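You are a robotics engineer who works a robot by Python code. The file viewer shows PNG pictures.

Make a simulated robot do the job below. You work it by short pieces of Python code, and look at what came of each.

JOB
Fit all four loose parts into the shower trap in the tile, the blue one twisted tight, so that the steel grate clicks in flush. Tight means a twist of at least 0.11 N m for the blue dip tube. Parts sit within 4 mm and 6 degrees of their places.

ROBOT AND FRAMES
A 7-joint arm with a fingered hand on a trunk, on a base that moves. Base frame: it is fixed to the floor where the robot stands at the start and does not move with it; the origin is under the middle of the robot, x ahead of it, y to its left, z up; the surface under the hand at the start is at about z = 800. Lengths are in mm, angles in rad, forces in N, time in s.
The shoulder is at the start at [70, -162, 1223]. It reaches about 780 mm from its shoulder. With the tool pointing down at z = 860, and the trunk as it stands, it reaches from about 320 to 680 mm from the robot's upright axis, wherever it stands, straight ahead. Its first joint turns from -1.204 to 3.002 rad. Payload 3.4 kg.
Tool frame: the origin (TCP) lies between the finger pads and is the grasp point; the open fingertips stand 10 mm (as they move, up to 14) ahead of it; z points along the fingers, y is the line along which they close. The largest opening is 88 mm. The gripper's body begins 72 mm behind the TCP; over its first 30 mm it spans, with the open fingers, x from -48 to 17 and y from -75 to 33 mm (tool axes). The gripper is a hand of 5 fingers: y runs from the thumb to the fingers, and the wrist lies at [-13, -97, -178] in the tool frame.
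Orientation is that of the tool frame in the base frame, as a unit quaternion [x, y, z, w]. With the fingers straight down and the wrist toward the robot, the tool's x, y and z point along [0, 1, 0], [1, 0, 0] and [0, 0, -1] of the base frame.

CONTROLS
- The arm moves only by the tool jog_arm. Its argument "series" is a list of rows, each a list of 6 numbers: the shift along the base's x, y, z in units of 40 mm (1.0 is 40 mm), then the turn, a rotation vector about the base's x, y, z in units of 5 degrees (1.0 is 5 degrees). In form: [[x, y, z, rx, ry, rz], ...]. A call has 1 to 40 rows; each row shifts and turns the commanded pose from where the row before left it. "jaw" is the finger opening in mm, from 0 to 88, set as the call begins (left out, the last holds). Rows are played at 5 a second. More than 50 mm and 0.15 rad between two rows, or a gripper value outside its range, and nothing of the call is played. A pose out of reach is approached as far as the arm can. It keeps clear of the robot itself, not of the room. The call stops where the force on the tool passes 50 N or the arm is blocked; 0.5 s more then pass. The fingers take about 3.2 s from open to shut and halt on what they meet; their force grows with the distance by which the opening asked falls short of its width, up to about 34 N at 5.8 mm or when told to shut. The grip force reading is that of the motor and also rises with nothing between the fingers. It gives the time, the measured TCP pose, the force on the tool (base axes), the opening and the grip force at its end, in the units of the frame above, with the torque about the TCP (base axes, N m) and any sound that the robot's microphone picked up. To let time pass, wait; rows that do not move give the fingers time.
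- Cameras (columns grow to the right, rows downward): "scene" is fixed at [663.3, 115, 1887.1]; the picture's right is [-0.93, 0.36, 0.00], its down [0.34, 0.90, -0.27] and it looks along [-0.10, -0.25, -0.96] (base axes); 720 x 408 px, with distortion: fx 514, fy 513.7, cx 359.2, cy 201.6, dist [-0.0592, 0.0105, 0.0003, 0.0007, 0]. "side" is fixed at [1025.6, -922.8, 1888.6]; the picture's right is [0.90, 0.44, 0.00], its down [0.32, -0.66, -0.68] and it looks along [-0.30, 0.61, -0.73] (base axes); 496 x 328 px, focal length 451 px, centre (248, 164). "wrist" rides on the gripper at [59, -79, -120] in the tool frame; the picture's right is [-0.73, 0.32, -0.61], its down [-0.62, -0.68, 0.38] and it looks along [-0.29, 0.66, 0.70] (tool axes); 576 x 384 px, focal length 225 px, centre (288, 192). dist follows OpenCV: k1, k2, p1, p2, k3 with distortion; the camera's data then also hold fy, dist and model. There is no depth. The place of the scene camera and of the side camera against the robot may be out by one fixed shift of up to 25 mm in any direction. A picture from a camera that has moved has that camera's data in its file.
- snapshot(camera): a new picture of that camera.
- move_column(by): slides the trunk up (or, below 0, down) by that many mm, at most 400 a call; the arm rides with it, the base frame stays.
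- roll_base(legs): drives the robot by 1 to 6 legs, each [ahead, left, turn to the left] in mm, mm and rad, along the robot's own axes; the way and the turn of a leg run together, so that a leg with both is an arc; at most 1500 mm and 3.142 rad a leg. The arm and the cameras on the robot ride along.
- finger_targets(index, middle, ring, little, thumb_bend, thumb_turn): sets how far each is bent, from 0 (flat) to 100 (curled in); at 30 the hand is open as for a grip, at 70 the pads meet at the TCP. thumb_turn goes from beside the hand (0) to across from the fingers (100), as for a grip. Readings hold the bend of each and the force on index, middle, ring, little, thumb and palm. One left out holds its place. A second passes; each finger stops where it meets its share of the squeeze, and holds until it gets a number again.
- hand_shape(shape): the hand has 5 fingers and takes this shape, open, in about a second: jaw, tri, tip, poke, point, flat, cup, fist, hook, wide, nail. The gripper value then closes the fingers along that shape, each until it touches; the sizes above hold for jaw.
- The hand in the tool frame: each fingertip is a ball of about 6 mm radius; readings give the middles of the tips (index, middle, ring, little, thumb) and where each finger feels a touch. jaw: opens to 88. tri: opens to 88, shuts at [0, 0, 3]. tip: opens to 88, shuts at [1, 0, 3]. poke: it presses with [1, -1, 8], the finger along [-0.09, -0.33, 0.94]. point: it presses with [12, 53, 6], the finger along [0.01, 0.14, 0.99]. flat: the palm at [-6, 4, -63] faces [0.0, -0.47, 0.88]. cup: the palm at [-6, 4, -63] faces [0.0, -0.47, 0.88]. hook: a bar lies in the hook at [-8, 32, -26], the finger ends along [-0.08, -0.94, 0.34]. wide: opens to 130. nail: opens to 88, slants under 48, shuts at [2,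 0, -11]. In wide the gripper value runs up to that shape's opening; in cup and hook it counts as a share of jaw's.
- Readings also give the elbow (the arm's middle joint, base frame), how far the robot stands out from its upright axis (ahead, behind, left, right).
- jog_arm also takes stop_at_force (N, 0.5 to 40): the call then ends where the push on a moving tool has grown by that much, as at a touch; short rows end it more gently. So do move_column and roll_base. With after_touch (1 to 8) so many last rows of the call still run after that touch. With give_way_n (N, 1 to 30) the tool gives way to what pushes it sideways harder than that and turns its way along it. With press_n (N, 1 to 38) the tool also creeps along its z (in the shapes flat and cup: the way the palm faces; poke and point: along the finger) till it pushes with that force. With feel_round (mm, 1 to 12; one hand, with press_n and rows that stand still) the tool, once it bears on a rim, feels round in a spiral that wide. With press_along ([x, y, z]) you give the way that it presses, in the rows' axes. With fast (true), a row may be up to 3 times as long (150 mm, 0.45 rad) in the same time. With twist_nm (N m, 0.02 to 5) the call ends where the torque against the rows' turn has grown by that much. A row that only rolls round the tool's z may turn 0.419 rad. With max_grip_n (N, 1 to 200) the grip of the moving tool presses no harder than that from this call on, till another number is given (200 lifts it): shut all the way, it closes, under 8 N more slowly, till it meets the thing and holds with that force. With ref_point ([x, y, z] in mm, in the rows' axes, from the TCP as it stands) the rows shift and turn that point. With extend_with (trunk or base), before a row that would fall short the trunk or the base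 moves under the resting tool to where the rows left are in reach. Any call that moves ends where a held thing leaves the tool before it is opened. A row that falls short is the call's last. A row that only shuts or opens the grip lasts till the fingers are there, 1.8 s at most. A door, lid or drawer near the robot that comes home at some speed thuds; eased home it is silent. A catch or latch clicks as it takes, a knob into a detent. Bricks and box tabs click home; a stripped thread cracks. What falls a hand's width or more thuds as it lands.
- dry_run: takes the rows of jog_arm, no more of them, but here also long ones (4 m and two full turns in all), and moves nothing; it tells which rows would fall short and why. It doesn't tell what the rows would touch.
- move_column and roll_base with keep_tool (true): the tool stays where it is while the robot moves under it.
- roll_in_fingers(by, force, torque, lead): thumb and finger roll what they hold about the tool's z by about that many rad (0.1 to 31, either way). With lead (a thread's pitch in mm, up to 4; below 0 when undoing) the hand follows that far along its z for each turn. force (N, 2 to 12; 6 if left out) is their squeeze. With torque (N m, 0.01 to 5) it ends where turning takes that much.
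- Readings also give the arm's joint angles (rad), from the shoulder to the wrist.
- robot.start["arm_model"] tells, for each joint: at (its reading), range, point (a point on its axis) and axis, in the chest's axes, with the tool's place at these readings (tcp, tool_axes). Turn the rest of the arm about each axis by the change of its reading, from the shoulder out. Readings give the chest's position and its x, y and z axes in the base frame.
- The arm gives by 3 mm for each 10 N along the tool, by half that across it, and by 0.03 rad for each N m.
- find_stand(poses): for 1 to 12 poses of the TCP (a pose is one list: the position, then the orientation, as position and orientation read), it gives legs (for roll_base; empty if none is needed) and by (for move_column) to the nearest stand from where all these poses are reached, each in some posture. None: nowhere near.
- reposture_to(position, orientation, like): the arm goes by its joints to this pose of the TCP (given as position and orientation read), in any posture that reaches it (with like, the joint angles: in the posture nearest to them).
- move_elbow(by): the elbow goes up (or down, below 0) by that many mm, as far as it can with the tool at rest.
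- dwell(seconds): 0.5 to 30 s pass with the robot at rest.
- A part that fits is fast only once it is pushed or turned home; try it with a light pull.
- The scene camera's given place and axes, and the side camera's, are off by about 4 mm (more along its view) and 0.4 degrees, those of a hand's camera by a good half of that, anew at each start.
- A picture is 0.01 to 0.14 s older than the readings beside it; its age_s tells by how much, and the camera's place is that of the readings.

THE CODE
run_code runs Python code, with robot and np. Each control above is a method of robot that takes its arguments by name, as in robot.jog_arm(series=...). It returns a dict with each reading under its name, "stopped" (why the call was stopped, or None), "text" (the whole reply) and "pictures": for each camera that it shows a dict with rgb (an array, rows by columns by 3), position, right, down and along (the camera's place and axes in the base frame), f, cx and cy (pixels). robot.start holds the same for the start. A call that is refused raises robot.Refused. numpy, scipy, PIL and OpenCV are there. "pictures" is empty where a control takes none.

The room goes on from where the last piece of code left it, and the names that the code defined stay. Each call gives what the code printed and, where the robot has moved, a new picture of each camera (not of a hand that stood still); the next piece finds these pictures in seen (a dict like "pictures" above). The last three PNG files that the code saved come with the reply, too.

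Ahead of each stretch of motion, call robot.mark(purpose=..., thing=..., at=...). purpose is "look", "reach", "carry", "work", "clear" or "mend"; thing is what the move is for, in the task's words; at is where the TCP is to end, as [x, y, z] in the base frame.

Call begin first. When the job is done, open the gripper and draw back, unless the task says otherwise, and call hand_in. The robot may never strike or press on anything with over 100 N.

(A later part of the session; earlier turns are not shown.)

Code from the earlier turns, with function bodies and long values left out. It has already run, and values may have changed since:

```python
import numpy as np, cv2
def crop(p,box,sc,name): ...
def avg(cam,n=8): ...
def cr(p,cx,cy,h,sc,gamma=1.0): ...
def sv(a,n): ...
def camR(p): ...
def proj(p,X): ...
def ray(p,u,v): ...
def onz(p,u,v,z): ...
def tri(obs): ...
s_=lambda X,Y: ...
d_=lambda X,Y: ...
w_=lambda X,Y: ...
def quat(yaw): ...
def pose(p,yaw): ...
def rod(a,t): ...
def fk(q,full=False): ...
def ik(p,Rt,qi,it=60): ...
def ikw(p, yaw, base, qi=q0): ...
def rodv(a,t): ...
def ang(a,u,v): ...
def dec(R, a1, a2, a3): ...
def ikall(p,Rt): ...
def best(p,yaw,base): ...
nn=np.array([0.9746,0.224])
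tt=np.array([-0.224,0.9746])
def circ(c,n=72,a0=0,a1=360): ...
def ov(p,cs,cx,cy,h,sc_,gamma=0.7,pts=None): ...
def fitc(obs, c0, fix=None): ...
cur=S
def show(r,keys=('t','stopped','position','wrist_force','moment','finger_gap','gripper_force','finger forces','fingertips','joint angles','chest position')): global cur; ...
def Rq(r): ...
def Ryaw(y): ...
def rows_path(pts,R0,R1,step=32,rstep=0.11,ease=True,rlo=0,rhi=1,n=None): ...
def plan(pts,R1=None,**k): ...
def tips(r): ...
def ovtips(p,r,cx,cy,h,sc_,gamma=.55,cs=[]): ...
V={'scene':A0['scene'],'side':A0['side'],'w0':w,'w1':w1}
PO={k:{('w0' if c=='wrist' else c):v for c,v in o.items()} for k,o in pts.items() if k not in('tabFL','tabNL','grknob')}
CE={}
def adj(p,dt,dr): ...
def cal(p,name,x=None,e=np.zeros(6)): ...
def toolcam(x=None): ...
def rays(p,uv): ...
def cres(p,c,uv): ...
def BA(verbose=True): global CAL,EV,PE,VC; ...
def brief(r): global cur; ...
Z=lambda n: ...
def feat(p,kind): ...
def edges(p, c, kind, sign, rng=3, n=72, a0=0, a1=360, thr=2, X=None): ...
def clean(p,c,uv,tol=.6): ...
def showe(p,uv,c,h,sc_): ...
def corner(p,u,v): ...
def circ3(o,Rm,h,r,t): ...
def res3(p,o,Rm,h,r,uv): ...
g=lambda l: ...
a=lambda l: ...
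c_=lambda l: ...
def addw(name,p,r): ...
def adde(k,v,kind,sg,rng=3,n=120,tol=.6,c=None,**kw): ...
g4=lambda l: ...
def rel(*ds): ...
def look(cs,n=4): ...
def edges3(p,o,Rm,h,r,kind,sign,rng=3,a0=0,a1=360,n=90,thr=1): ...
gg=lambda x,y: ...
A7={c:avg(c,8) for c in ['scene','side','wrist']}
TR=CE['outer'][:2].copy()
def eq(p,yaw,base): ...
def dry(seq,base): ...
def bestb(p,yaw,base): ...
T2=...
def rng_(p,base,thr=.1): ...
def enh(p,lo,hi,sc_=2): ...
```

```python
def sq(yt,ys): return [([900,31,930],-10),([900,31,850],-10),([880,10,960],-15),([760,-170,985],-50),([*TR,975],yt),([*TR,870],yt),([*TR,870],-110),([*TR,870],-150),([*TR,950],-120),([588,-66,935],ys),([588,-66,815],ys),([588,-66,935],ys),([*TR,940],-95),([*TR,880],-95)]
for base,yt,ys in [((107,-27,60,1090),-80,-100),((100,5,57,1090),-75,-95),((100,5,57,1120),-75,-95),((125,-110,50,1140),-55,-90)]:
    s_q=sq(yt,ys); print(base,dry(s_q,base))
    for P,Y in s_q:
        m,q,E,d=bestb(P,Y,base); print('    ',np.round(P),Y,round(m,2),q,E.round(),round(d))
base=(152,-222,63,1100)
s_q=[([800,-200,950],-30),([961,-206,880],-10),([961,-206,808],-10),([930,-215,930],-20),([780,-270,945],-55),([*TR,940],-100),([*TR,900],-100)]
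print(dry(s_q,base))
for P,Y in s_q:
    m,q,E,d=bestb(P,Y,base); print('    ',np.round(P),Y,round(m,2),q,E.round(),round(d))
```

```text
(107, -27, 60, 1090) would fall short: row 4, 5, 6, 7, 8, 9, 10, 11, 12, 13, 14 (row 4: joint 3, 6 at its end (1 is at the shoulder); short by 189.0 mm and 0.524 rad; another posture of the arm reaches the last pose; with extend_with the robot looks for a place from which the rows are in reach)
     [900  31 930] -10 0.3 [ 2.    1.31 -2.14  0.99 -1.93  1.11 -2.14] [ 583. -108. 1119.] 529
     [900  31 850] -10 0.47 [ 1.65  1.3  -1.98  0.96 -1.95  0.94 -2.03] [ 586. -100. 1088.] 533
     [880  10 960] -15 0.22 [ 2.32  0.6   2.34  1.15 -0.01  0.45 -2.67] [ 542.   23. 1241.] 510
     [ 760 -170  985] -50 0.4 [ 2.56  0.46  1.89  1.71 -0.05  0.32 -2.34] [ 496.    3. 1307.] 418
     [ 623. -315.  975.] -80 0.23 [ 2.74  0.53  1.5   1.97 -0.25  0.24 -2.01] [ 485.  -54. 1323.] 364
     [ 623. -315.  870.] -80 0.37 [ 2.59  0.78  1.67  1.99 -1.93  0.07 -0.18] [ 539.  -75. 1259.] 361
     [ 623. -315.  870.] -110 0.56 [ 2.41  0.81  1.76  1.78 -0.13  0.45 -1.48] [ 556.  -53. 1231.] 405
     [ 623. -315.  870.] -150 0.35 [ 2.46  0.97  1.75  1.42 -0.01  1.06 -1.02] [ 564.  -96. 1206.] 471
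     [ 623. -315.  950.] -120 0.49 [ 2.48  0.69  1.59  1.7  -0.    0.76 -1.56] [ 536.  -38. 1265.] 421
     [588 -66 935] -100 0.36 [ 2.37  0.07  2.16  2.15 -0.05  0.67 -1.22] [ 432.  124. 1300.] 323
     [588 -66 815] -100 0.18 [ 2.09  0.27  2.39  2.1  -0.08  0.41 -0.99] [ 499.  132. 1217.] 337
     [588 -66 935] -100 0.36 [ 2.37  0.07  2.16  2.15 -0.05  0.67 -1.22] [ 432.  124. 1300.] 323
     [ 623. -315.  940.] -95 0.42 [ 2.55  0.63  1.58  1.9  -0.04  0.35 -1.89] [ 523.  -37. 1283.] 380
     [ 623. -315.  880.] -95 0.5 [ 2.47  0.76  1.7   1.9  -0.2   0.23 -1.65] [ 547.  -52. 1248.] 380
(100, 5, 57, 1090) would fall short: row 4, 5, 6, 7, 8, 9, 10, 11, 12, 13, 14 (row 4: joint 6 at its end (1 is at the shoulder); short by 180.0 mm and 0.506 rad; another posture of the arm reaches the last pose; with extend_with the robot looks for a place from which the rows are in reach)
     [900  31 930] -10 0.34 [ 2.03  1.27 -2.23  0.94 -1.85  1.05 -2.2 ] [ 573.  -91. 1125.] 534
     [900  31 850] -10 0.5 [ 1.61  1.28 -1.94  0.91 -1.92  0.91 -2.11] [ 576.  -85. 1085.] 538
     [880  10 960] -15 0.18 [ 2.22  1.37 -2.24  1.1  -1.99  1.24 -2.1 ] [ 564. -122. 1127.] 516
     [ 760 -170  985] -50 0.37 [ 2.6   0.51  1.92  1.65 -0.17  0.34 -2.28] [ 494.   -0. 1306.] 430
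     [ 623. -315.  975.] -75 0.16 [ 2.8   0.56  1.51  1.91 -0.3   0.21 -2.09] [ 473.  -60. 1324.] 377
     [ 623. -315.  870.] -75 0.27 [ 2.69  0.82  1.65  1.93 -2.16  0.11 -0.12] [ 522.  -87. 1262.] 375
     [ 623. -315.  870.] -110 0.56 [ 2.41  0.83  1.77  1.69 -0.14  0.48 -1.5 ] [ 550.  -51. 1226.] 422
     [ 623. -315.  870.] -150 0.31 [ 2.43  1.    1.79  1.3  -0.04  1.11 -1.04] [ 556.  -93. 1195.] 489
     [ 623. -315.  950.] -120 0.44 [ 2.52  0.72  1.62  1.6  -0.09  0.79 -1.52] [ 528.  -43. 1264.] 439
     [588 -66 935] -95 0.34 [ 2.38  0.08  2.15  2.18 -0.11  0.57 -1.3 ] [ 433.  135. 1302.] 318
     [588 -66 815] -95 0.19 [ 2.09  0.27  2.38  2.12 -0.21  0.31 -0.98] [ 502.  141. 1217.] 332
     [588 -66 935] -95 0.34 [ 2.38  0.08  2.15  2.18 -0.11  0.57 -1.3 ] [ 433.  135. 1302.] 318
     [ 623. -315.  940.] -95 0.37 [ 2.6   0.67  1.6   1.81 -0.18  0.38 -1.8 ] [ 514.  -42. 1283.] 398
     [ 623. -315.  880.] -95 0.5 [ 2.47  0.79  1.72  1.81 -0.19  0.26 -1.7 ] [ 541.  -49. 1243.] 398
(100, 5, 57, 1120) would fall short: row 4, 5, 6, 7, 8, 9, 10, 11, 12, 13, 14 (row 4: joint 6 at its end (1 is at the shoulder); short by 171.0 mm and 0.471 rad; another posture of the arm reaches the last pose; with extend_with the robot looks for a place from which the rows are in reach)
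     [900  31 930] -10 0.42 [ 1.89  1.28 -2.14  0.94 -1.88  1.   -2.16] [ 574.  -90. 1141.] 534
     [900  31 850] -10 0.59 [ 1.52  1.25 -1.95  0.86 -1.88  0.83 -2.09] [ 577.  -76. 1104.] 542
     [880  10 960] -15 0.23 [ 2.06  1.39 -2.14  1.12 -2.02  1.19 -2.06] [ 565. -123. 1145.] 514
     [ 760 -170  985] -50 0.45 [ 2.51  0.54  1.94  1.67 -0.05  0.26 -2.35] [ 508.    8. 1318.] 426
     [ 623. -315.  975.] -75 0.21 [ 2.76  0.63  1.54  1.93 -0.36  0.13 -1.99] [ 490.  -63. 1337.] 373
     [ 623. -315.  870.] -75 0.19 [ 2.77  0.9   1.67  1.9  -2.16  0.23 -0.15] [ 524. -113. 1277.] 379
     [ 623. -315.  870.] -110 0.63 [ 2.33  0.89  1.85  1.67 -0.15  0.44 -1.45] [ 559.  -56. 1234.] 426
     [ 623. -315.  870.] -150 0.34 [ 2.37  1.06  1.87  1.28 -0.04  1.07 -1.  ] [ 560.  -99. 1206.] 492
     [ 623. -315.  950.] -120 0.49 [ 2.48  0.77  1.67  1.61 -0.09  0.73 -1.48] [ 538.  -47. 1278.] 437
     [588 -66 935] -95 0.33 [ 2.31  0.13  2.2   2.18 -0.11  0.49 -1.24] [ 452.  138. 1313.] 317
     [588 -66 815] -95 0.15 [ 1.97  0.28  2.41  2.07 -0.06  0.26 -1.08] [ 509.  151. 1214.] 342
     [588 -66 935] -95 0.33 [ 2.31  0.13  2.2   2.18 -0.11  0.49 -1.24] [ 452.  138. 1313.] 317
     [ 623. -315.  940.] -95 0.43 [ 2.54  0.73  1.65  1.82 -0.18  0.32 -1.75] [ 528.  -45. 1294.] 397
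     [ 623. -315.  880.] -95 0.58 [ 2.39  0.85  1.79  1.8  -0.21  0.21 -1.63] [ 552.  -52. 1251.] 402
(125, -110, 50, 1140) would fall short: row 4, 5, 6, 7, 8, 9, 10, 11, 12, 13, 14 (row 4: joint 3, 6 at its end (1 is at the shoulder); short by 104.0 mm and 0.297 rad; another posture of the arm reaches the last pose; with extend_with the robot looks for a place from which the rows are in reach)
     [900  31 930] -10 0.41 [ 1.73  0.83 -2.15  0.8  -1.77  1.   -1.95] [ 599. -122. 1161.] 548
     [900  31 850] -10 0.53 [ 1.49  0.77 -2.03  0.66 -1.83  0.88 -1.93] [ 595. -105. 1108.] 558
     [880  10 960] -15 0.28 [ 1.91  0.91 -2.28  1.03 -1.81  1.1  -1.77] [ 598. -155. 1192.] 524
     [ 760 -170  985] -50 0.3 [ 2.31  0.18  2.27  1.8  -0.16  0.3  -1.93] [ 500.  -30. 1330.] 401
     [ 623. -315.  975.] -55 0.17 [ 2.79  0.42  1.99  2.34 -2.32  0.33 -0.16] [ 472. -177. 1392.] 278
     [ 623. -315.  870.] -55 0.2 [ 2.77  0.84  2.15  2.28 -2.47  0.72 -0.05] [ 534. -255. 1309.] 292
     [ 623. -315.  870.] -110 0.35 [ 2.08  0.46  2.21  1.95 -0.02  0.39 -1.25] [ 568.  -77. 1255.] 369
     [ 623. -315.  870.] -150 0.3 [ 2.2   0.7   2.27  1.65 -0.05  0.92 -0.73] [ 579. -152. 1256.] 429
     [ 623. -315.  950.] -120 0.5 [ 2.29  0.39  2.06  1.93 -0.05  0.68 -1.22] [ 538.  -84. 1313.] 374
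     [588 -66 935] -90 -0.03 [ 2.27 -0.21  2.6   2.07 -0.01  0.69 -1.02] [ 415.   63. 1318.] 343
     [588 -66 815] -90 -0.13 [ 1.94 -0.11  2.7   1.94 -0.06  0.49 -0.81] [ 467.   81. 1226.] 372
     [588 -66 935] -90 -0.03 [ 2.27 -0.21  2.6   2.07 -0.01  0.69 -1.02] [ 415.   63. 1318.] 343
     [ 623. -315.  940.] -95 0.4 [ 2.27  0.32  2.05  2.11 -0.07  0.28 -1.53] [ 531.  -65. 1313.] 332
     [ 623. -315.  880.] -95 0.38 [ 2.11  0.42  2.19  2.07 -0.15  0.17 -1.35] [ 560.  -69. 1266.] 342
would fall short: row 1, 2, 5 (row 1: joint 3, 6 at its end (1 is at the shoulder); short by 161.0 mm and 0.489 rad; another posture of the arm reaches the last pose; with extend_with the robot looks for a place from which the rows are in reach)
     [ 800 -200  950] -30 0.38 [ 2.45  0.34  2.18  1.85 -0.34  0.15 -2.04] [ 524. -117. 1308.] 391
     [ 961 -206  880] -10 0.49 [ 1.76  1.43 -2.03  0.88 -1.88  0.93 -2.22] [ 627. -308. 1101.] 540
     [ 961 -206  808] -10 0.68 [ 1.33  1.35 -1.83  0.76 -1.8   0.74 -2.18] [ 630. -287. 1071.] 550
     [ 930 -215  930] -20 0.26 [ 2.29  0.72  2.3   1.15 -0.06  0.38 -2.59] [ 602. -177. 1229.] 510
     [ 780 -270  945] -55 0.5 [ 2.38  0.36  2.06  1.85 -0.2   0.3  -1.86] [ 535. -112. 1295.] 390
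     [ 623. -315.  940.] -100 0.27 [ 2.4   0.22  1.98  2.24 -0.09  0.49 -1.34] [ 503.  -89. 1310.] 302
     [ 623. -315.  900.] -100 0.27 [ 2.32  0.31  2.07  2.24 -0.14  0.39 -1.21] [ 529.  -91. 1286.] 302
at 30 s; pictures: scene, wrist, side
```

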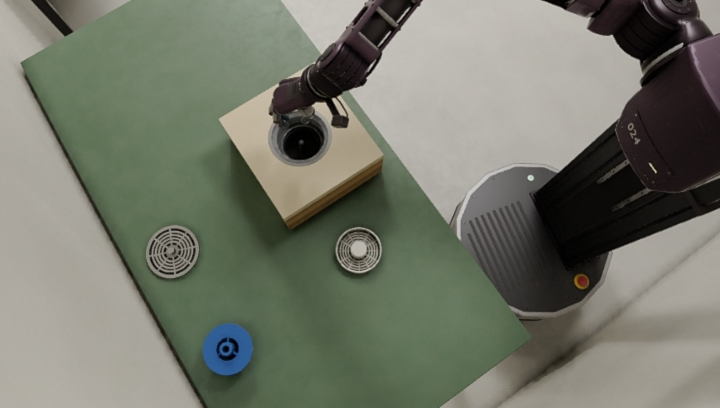

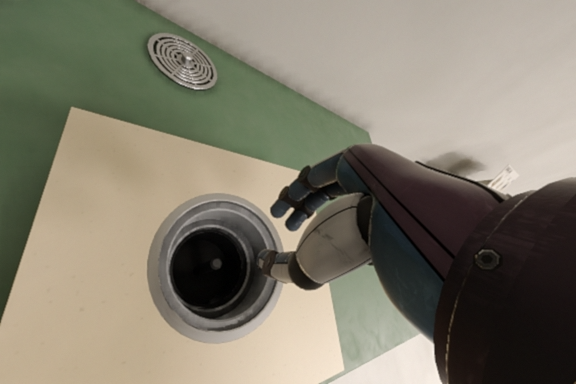

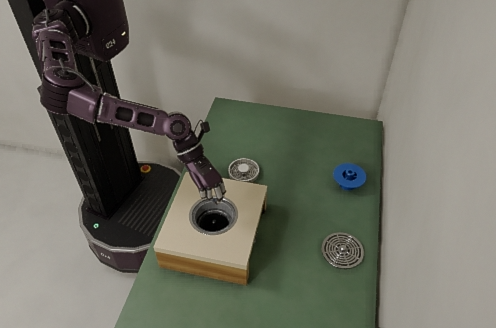

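```python
def bestb(p,yaw,base):
    Rb=rod([0,0,1],np.radians(base[2])); c=np.array([base[0],base[1],base[3]])
    r=ikall(Rb.T@(np.array(p)-c),rod([0,0,1],np.radians(yaw-base[2]))@np.array([[0,1,0],[1,0,0],[0,0,-1.]]))
    if r is None: return -1,None,None,None
    Q,m,E,d=r; m=np.where(((E[:,1]>-150)&(E[:,0]<230))|(Q[:,4]>0)|(Q[:,6]>0.5)|(Q[:,2]>0),-1,m); i=m.argmax(); return m[i],Q[i],Rb@E[i]+c,d
for s in (-250,-150,-100,-50,0):
  for h in (-10,5,20,35,50,62):
    for z in (1150,1223):
        b=98*nn+s*tt; B=(b[0],b[1],h,z); d=min([bestb(T2['blue'],y,B)[3] or 999 for y in (0,10,20)])
        print(s,h,z,b.round(),int(d),' '.join('%s:%s'%(k,rng_(p,B)) for k,p in T2.items()))
```

```text
-250 -10 1150 [ 152. -222.] 999 trap:-75..45 trapH:-75..45 blue:- stra:15..60 straH:15..60 grate:-
-250 -10 1223 [ 152. -222.] 999 trap:-75..45 trapH:-75..45 blue:- stra:0..60 straH:15..60 grate:-
-250 5 1150 [ 152. -222.] 999 trap:-45..45 trapH:-60..45 blue:- stra:-15..75 straH:-15..75 grate:-
-250 5 1223 [ 152. -222.] 999 trap:-60..60 trapH:-60..45 blue:- stra:-15..75 straH:-15..75 grate:-
-250 20 1150 [ 152. -222.] 999 trap:0..45 trapH:15..45 blue:- stra:-45..90 straH:-45..75 grate:-
-250 20 1223 [ 152. -222.] 999 trap:-15..-15,15..60 trapH:0..45 blue:- stra:-30..90 straH:-45..75 grate:-
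-250 35 1150 [ 152. -222.] 999 trap:- trapH:- blue:- stra:15..90 straH:-15..75 grate:-
-250 35 1223 [ 152. -222.] 999 trap:- trapH:- blue:- stra:-15..15,60..90 straH:-15..90 grate:-
-250 50 1150 [ 152. -222.] 999 trap:- trapH:- blue:- stra:45..90 straH:60..75 grate:-
-250 50 1223 [ 152. -222.] 999 trap:- trapH:- blue:- stra:-135..-105,60..90 straH:30..75 grate:-
-250 62 1150 [ 152. -222.] 550 trap:- trapH:- blue:-15..30 stra:- straH:- grate:-15..0
-250 62 1223 [ 152. -222.] 999 trap:- trapH:- blue:- stra:-120..-90,60..90 straH:- grate:-
-150 -10 1150 [ 129. -124.] 999 trap:-75..30 trapH:-60..30 blue:- stra:-15..60 straH:-30..60 grate:-
-150 -10 1223 [ 129. -124.] 999 trap:-90..30 trapH:-75..30 blue:- stra:-15..60 straH:-30..60 grate:-
-150 5 1150 [ 129. -124.] 999 trap:-45..30 trapH:-30..30 blue:- stra:-60..75 straH:-60..60 grate:-
-150 5 1223 [ 129. -124.] 999 trap:-60..30 trapH:-45..30 blue:- stra:-45..75 straH:-60..60 grate:-
-150 20 1150 [ 129. -124.] 999 trap:-15..0 trapH:- blue:- stra:-30..75 straH:-45..75 grate:-
-150 20 1223 [ 129. -124.] 999 trap:-30..30 trapH:-15..-15 blue:- stra:-45..-45,-15..0,45..75 straH:-45..75 grate:-
-150 35 1150 [ 129. -124.] 999 trap:- trapH:- blue:- stra:15..75 straH:45..60 grate:-
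-150 35 1223 [ 129. -124.] 999 trap:- trapH:- blue:- stra:-150..-135,0..0,45..75 straH:15..75 grate:-
-150 50 1150 [ 129. -124.] 554 trap:- trapH:- blue:-15..15 stra:- straH:- grate:-
-150 50 1223 [ 129. -124.] 999 trap:- trapH:- blue:- stra:-135..-105,60..75 straH:- grate:-
-150 62 1150 [ 129. -124.] 537 trap:- trapH:- blue:-30..15 stra:- straH:- grate:-
-150 62 1223 [ 129. -124.] 558 trap:- trapH:- blue:-15..15 stra:-135..-120 straH:- grate:-
-100 -10 1150 [118. -76.] 999 trap:-75..30 trapH:-75..15 blue:- stra:-45..60 straH:-45..60 grate:-
-100 -10 1223 [118. -76.] 999 trap:-90..30 trapH:-75..30 blue:- stra:-45..60 straH:-45..60 grate:-
-100 5 1150 [118. -76.] 999 trap:-45..30 trapH:-30..15 blue:- stra:-60..60 straH:-60..60 grate:-
-100 5 1223 [118. -76.] 999 trap:-75..30 trapH:-45..30 blue:- stra:-60..60 straH:-60..60 grate:-
-100 20 1150 [118. -76.] 999 trap:-30..-30 trapH:- blue:- stra:-15..75 straH:-30..60 grate:-
-100 20 1223 [118. -76.] 999 trap:-45..30 trapH:- blue:- stra:-15..0,45..75 straH:-15..60 grate:-
-100 35 1150 [118. -76.] 999 trap:- trapH:- blue:- stra:30..60 straH:45..60 grate:-
-100 35 1223 [118. -76.] 999 trap:- trapH:- blue:- stra:-150..-135,45..75 straH:15..60 grate:-
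-100 50 1150 [118. -76.] 551 trap:- trapH:- blue:-15..15 stra:- straH:- grate:-
-100 50 1223 [118. -76.] 999 trap:- trapH:- blue:- stra:-150..-120 straH:- grate:-
-100 62 1150 [118. -76.] 537 trap:- trapH:- blue:-30..15 stra:- straH:- grate:-
-100 62 1223 [118. -76.] 558 trap:- trapH:- blue:-15..15 stra:-150..-105 straH:- grate:-
-50 -10 1150 [107. -27.] 999 trap:-75..15 trapH:-60..15 blue:- stra:-60..45 straH:-60..45 grate:-
-50 -10 1223 [107. -27.] 999 trap:-90..15 trapH:-75..15 blue:- stra:-60..45 straH:-60..45 grate:-
-50 5 1150 [107. -27.] 999 trap:-45..15 trapH:-30..15 blue:- stra:-60..60 straH:-60..45 grate:-
-50 5 1223 [107. -27.] 999 trap:-90..15 trapH:-45..15 blue:- stra:-60..0,30..60 straH:-45..60 grate:-
-50 20 1150 [107. -27.] 999 trap:- trapH:- blue:- stra:0..60 straH:0..60 grate:-
-50 20 1223 [107. -27.] 999 trap:-60..-15 trapH:- blue:- stra:-30..-15,30..60 straH:0..60 grate:-
-50 35 1150 [107. -27.] 999 trap:- trapH:- blue:- stra:15..60 straH:- grate:-
-50 35 1223 [107. -27.] 999 trap:- trapH:- blue:- stra:-165..-150,-120..-120,-15..-15,30..60 straH:15..15 grate:-
-50 50 1150 [107. -27.] 551 trap:- trapH:- blue:-30..15 stra:- straH:- grate:-
-50 50 1223 [107. -27.] 999 trap:- trapH:- blue:- stra:-165..-135 straH:- grate:-
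-50 62 1150 [107. -27.] 540 trap:- trapH:- blue:-30..15 stra:- straH:- grate:-
-50 62 1223 [107. -27.] 561 trap:- trapH:- blue:-15..0 stra:-165..-120 straH:- grate:-
0 -10 1150 [96. 22.] 999 trap:-75..0 trapH:-75..0 blue:- stra:-75..45 straH:-75..45 grate:-
0 -10 1223 [96. 22.] 999 trap:-90..0 trapH:-75..0 blue:- stra:-75..45 straH:-75..45 grate:-
0 5 1150 [96. 22.] 999 trap:-60..15 trapH:-45..0 blue:- stra:-45..45 straH:-45..45 grate:-
0 5 1223 [96. 22.] 999 trap:-90..15 trapH:-60..0 blue:- stra:-75..-15,15..45 straH:-45..45 grate:-
0 20 1150 [96. 22.] 999 trap:- trapH:- blue:- stra:-15..45 straH:0..45 grate:-
0 20 1223 [96. 22.] 999 trap:-75..-30 trapH:- blue:- stra:-45..-15,30..60 straH:-15..45 grate:-
0 35 1150 [96. 22.] 999 trap:- trapH:- blue:- stra:- straH:- grate:-
0 35 1223 [96. 22.] 999 trap:- trapH:- blue:- stra:-165..-150,-120..-120,30..60 straH:- grate:-
0 50 1150 [96. 22.] 556 trap:- trapH:- blue:-30..0 stra:- straH:- grate:-
0 50 1223 [96. 22.] 999 trap:- trapH:- blue:- stra:-180..-135 straH:- grate:-
0 62 1150 [96. 22.] 547 trap:- trapH:- blue:-30..0 stra:- straH:- grate:-
0 62 1223 [96. 22.] 568 trap:- trapH:- blue:-15..0 stra:-150..-135 straH:- grate:-
at 30 s; pictures: none, as the robot has not moved
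```

```python
print('edge N',nn@onz(VC['scene'],530,337.5,800)[:2],nn@onz(VC['scene'],281,0,800)[:2])
def leg(to,frm=None):
    x,y,h=cur['robot x, y, heading'] if frm is None else frm
    th=np.radians(to[2])-h; d=rod([0,0,1],-h-th/2)[:2,:2]@(np.array(to[:2])-[x,y])
    if abs(th)>1e-4: d=d*(th/2)/np.sin(th/2)
    return [float(d[0]),float(d[1]),float(th)]
print([round(bestb(P,Y,B)[0],2) for P,Y,B in [([790,-10,981],12,(122,-131,57,1223)),([900,31,990],8,(122,-131,57,1223)),([900,31,850],8,(122,-131,57,1143))]])
robot.mark(purpose='reach',thing='blue dip tube',at=[900,31,852])
show(robot.roll_base(legs=[leg((95,-75,32))]))
```

```text
edge N 367.1894792563187 368.09012707223604
[np.float64(0.39), np.float64(0.56), np.float64(0.67)]
t: 31.7
position: [790.1, -5.2, 982.9]
orientation: [0.625, 0.78, 0.001, 0.007]
wrist_force: [0.6, -0.2, -0.6]
moment: [-0.02, 0.01, 0.0]
finger_gap: 23.7
gripper_force: 0.0
shape: tri
bend: [59.0, 60.0, 95.0, 96.0, 58.0, 100.0]
finger forces: [0.1, 0.0, 0.0, 0.1, 0.1, 0.1]
fingertips: [[7.8, 16.9, 2.9], [-7.8, 17.1, 2.7], [-21.5, -6.2, -46.5], [-31.1, -7.0, -52.1], [0.0, -18.4, 1.3]]
joint angles: [1.738, 0.843, -2.08, 1.379, -2.019, 0.852, -1.983]
elbow: [549.1, -235.4, 1249.9]
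trunk travel left (down, up): [-709.0, 231.0]
robot x, y, heading: [97.0, -77.2, 0.566]
stands out: [668.0, 261.0, 261.0, 449.0]
chest position: [99.2, -75.9, 1223.5]
chest axes: [[0.8431, 0.5378, -0.0002], [-0.5378, 0.8431, 0.0013], [0.0008, -0.001, 1.0]]
at 32 s; pictures: scene, wrist, side
```

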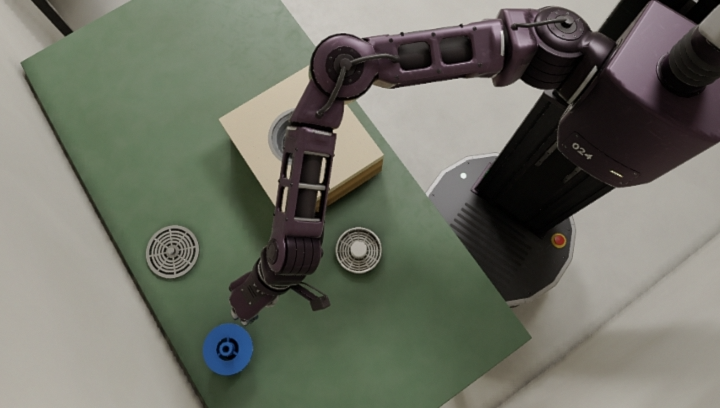

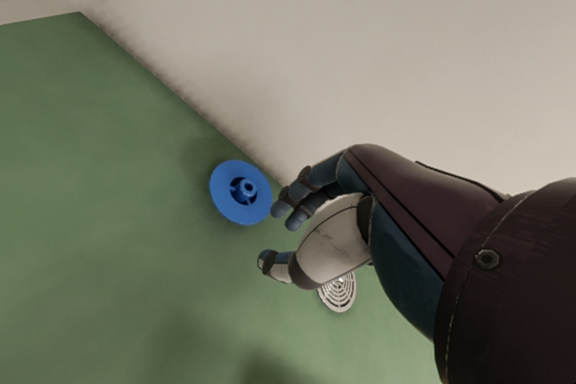

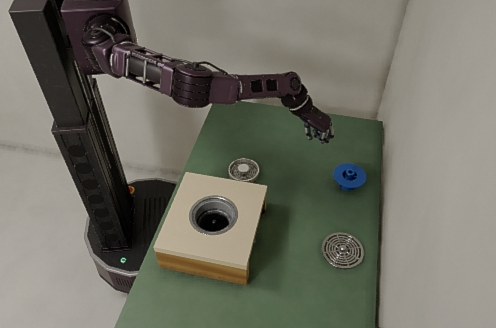

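```python
w8=avg('wrist',6); r8=cur; addw('w8',w8,r8); adde('flange','w8','blue',-1,rng=6)
show(robot.roll_base(legs=[leg((122,-128,56))],keep_tool=True))
rows=plan([[900.5,31,985]],Ryaw(6),step=30)
print(robot.dry_run(series=rows)['text'])
```

```text
flange w8 118 [901.03  31.54  49.99]
t: 35.5
position: [790.5, -1.8, 982.6]
orientation: [0.623, 0.782, 0.002, 0.007]
wrist_force: [0.2, -0.2, 0.0]
moment: [-0.01, 0.0, -0.02]
finger_gap: 23.7
gripper_force: 0.1
shape: tri
bend: [59.0, 60.0, 95.0, 96.0, 58.0, 100.0]
finger forces: [0.0, 0.0, 0.0, 0.0, 0.0, 0.0]
fingertips: [[7.8, 16.9, 2.9], [-7.8, 17.1, 2.7], [-21.5, -6.2, -46.5], [-31.1, -7.0, -52.1], [0.0, -18.4, 1.3]]
joint angles: [1.833, 1.417, -2.084, 1.693, -2.217, 1.04, -1.866]
elbow: [587.6, -265.7, 1227.1]
trunk travel left (down, up): [-709.0, 231.0]
robot x, y, heading: [122.2, -123.2, 0.981]
stands out: [514.0, 261.0, 261.0, 538.0]
chest position: [125.8, -127.7, 1223.1]
chest axes: [[0.5553, 0.8317, -0.0004], [-0.8317, 0.5553, 0.0026], [0.0024, -0.0011, 1.0]]
every row is in reach
fingertips at the last pose, as now bent (base frame): [[916.0, 41.0, 982.0], [918.0, 25.0, 982.0], [897.0, 9.0, 1032.0], [897.0, -1.0, 1037.0], [883.0, 28.0, 983.0]]
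at 35 s; pictures: scene, wrist, side
```

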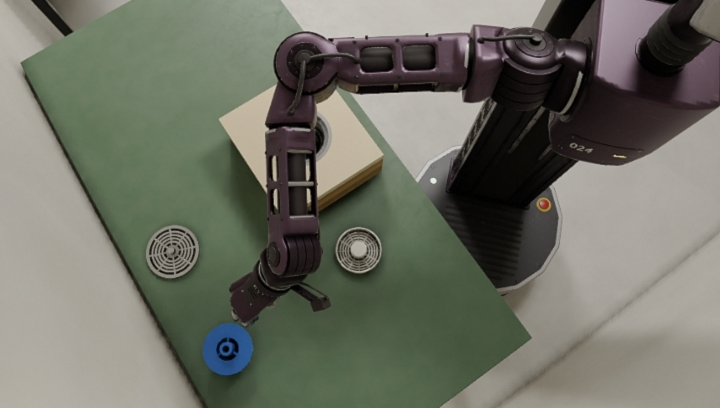

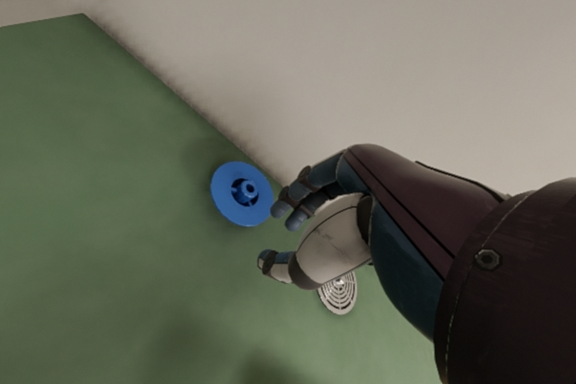

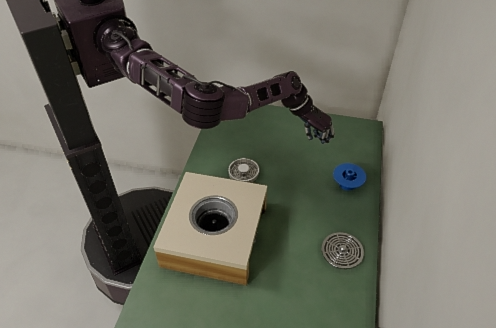

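```python
rows=plan([[900.8,31.3,965]],Ryaw(6),step=25)
brief(robot.jog_arm(series=rows,jaw=46))
brief(robot.move_column(by=-62))
A9={c:avg(c,6) for c in ['scene','side','wrist']}; r9=cur; addw('w9',A9['wrist'],r9); e=adde('flange','w9','blue',-1,rng=6)
sv(ovtips(VC['w9'],r9,250,240,85,8,cs=[CE['flange'],[*PE['bluehub'],12.4]]),'a.png')
```

```text
t: 37.3
position: [902.0, 30.1, 964.0]
orientation: [0.667, 0.745, -0.001, -0.001]
wrist_force: [0.2, 0.6, -0.3]
moment: [-0.01, -0.02, 0.01]
finger_gap: 44.1
gripper_force: 0.2
bend: [49.0, 49.0, 95.0, 96.0, 50.0, 100.0]
finger forces: [0.1, 0.0, 0.0, 0.0, 0.0, 0.0]
fingertips: [[7.1, 27.9, 3.2], [-7.2, 28.5, 3.4], [-21.5, -6.2, -46.5], [-31.1, -7.0, -52.1], [-0.4, -28.3, 2.3]]
joint angles: [1.607, 1.033, -2.032, 0.881, -1.822, 0.801, -2.178]
joints allow a turn about the tool's z of: [0.698, -0.349]
chest position: [126.0, -127.2, 1223.1]
--
t: 38.6
position: [900.8, 31.5, 901.9]
orientation: [0.667, 0.745, 0.0, 0.0]
wrist_force: [0.4, -0.2, -0.3]
moment: [0.03, 0.03, 0.01]
finger_gap: 44.1
gripper_force: 0.0
bend: [49.0, 49.0, 95.0, 96.0, 50.0, 100.0]
finger forces: [0.0, 0.0, 0.1, 0.1, 0.0, 0.0]
fingertips: [[7.1, 27.9, 3.2], [-7.2, 28.5, 3.4], [-21.5, -6.2, -46.5], [-31.1, -7.0, -52.1], [-0.4, -28.3, 2.3]]
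joint angles: [1.635, 1.037, -2.073, 0.897, -1.812, 0.798, -2.166]
chest position: [125.6, -126.7, 1158.1]
--
flange w9 108 [899.84  30.47  49.63]
at 39 s; pictures: scene, wrist, side, a.png
```

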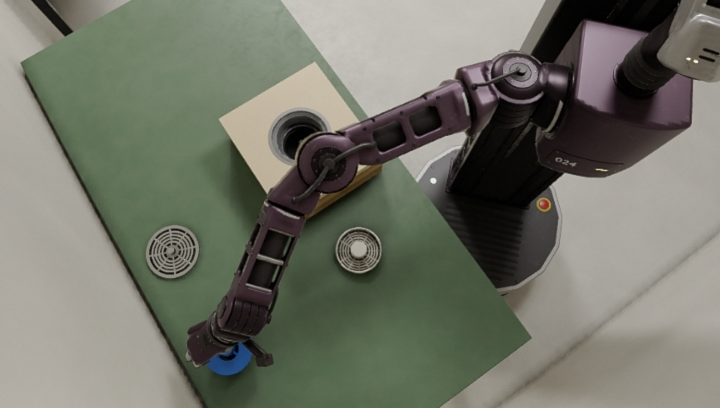

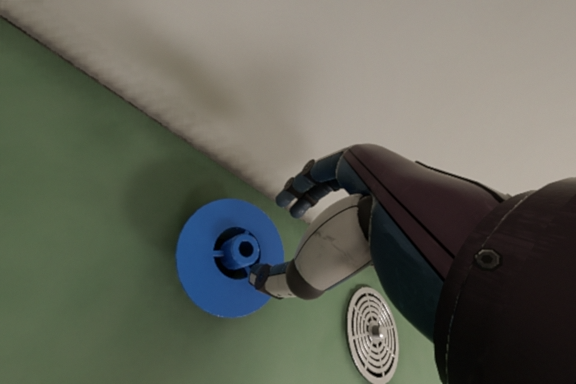

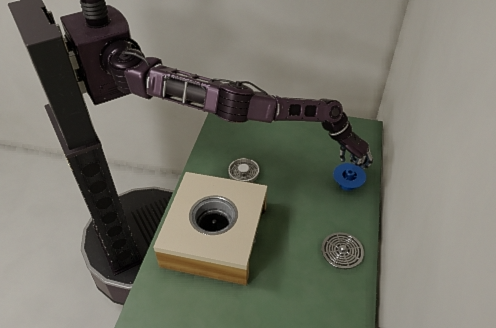

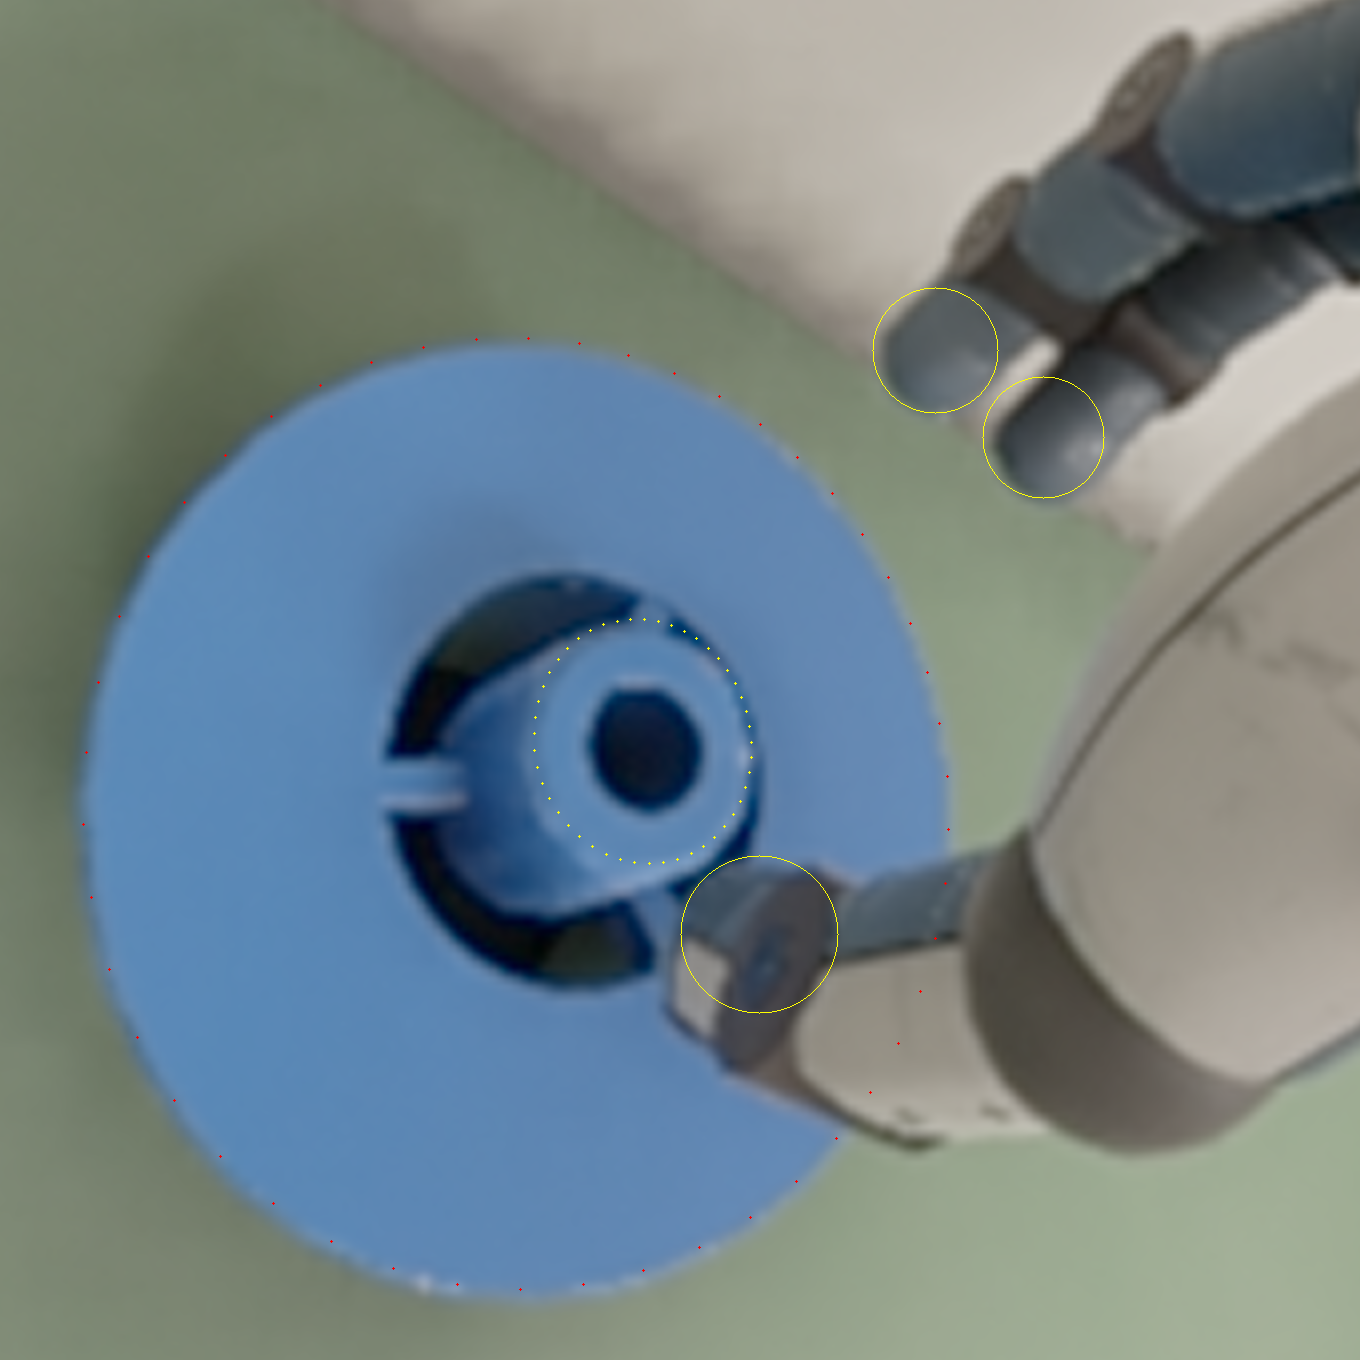

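```python
PO['bluehub']['w9']=(165+645/8,155+750/8)
adde('grate','w9','green',1,tol=1,rng=5)
BA(False); print(CE['flange'],PE['bluehub'],EV['w9'],CE['grate'],CE['outer'])
tg=CE['flange'][:2]-0.5*EV['w9'][:2]; print(tg)
rows=plan([[*tg,885],[*tg,854]],step=5,ease=False)
print(robot.dry_run(series=rows)['text'])
brief(robot.jog_arm(series=rows,stop_at_force=3))
wa=avg('wrist',6); ra=cur; addw('w10',wa,ra); adde('flange','w10','blue',-1,rng=6)
sv(ovtips(VC['w10'],ra,270,235,85,8,cs=[CE['flange'],[*PE['bluehub'],13]]),'a.png')
```

```text
grate w9 103 [ 960.79 -209.13   58.93]
[899.9   31.31 840.86  49.66] [899.87  31.3  855.47] [ 0.04  0.1   0.14 -0.    0.   -0.  ] [ 960.74 -205.88  802.51   58.37] [ 622.37 -314.94  901.15   65.12]
[899.88  31.26]
every row is in reach
fingertips at the last pose, as now bent (base frame): [[926.0, 41.0, 851.0], [928.0, 27.0, 851.0], [895.0, 9.0, 901.0], [895.0, -1.0, 906.0], [870.0, 27.0, 852.0]]
t: 41.6
position: [899.2, 29.6, 855.1]
orientation: [0.667, 0.745, 0.0, 0.0]
wrist_force: [0.4, -0.6, -0.4]
moment: [0.03, -0.03, -0.01]
finger_gap: 44.2
gripper_force: 0.1
bend: [49.0, 49.0, 95.0, 96.0, 50.0, 100.0]
finger forces: [0.0, 0.5, 0.0, 0.0, 0.0, 0.1]
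fingertips: [[7.1, 27.9, 3.2], [-7.2, 28.5, 3.4], [-21.5, -6.2, -46.5], [-31.1, -7.0, -52.1], [-0.4, -28.3, 2.3]]
touch: [-, [-10.6, 29.6, 10.6], -, -, -]
joint angles: [1.496, 0.986, -2.063, 0.806, -1.785, 0.689, -2.145]
joints allow a turn about the tool's z of: [0.524, -0.349]
chest position: [125.7, -126.7, 1158.2]
--
flange w10 83 [900.81  30.36  49.59]
at 42 s; pictures: scene, wrist, side, a.png
```

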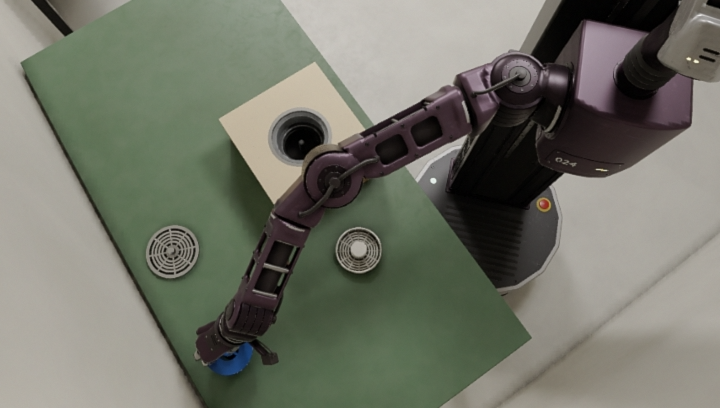

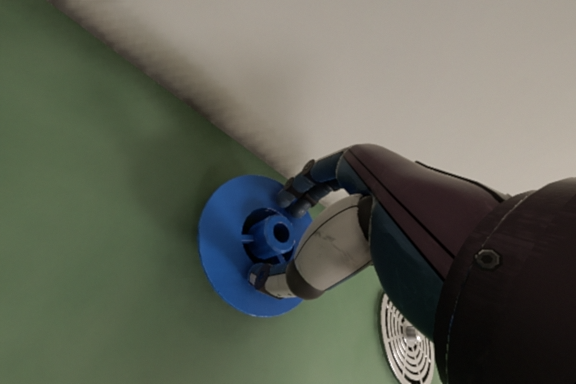

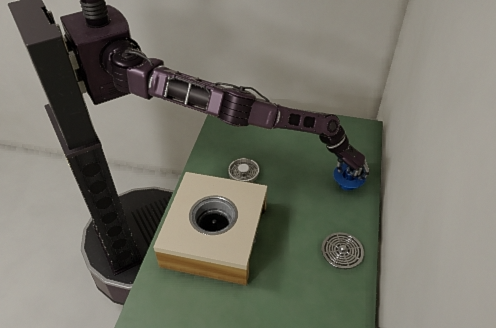

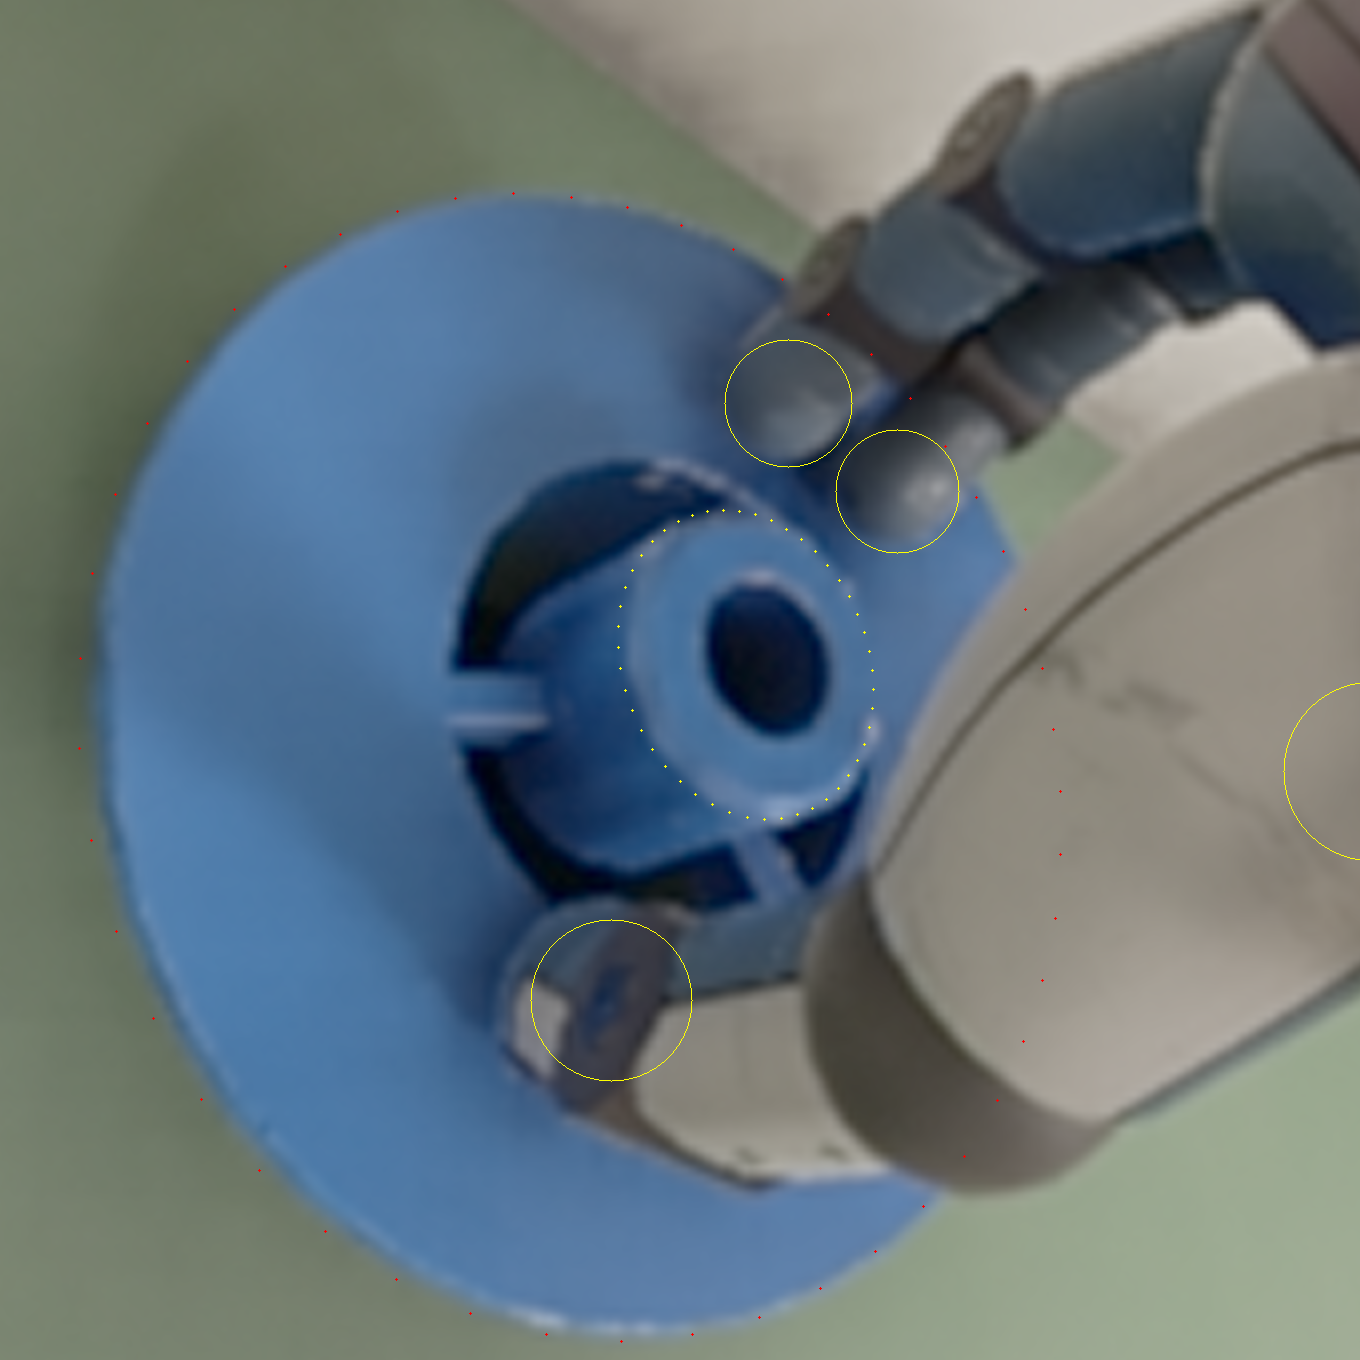

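```python
brief(robot.jog_arm(series=Z(1),jaw=0,max_grip_n=24))
wa=avg('wrist',6); ra=cur
sv(ovtips(cal(wa,'w'),ra,270,235,85,8,cs=[CE['flange'],[*PE['bluehub'],13]]),'a.png')
```

```text
t: 43.5
position: [899.3, 29.5, 855.0]
orientation: [0.667, 0.745, 0.0, 0.0]
wrist_force: [0.3, 0.3, 0.8]
mean force: [-0.03, -0.13, 0.39]
moment: [0.02, -0.01, 0.01]
finger_gap: 15.2
gripper_force: 23.8
bend: [64.0, 62.0, 98.0, 99.0, 60.0, 100.0]
finger forces: [11.0, 13.3, 0.1, 0.0, 22.4, 0.0]
fingertips: [[10.5, 12.0, 2.8], [-5.1, 15.4, 2.9], [-20.8, -6.0, -50.9], [-29.8, -7.2, -55.5], [-1.2, -15.8, 2.5]]
touch: [[8.4, 10.0, 3.0], [-2.5, 12.0, 4.6], -, -, [-0.5, -13.0, 1.7]]
joint angles: [1.496, 0.986, -2.063, 0.806, -1.785, 0.689, -2.145]
joints allow a turn about the tool's z of: [0.524, -0.349]
chest position: [125.8, -126.7, 1158.2]
--
at 44 s; pictures: scene, wrist, side, a.png
```

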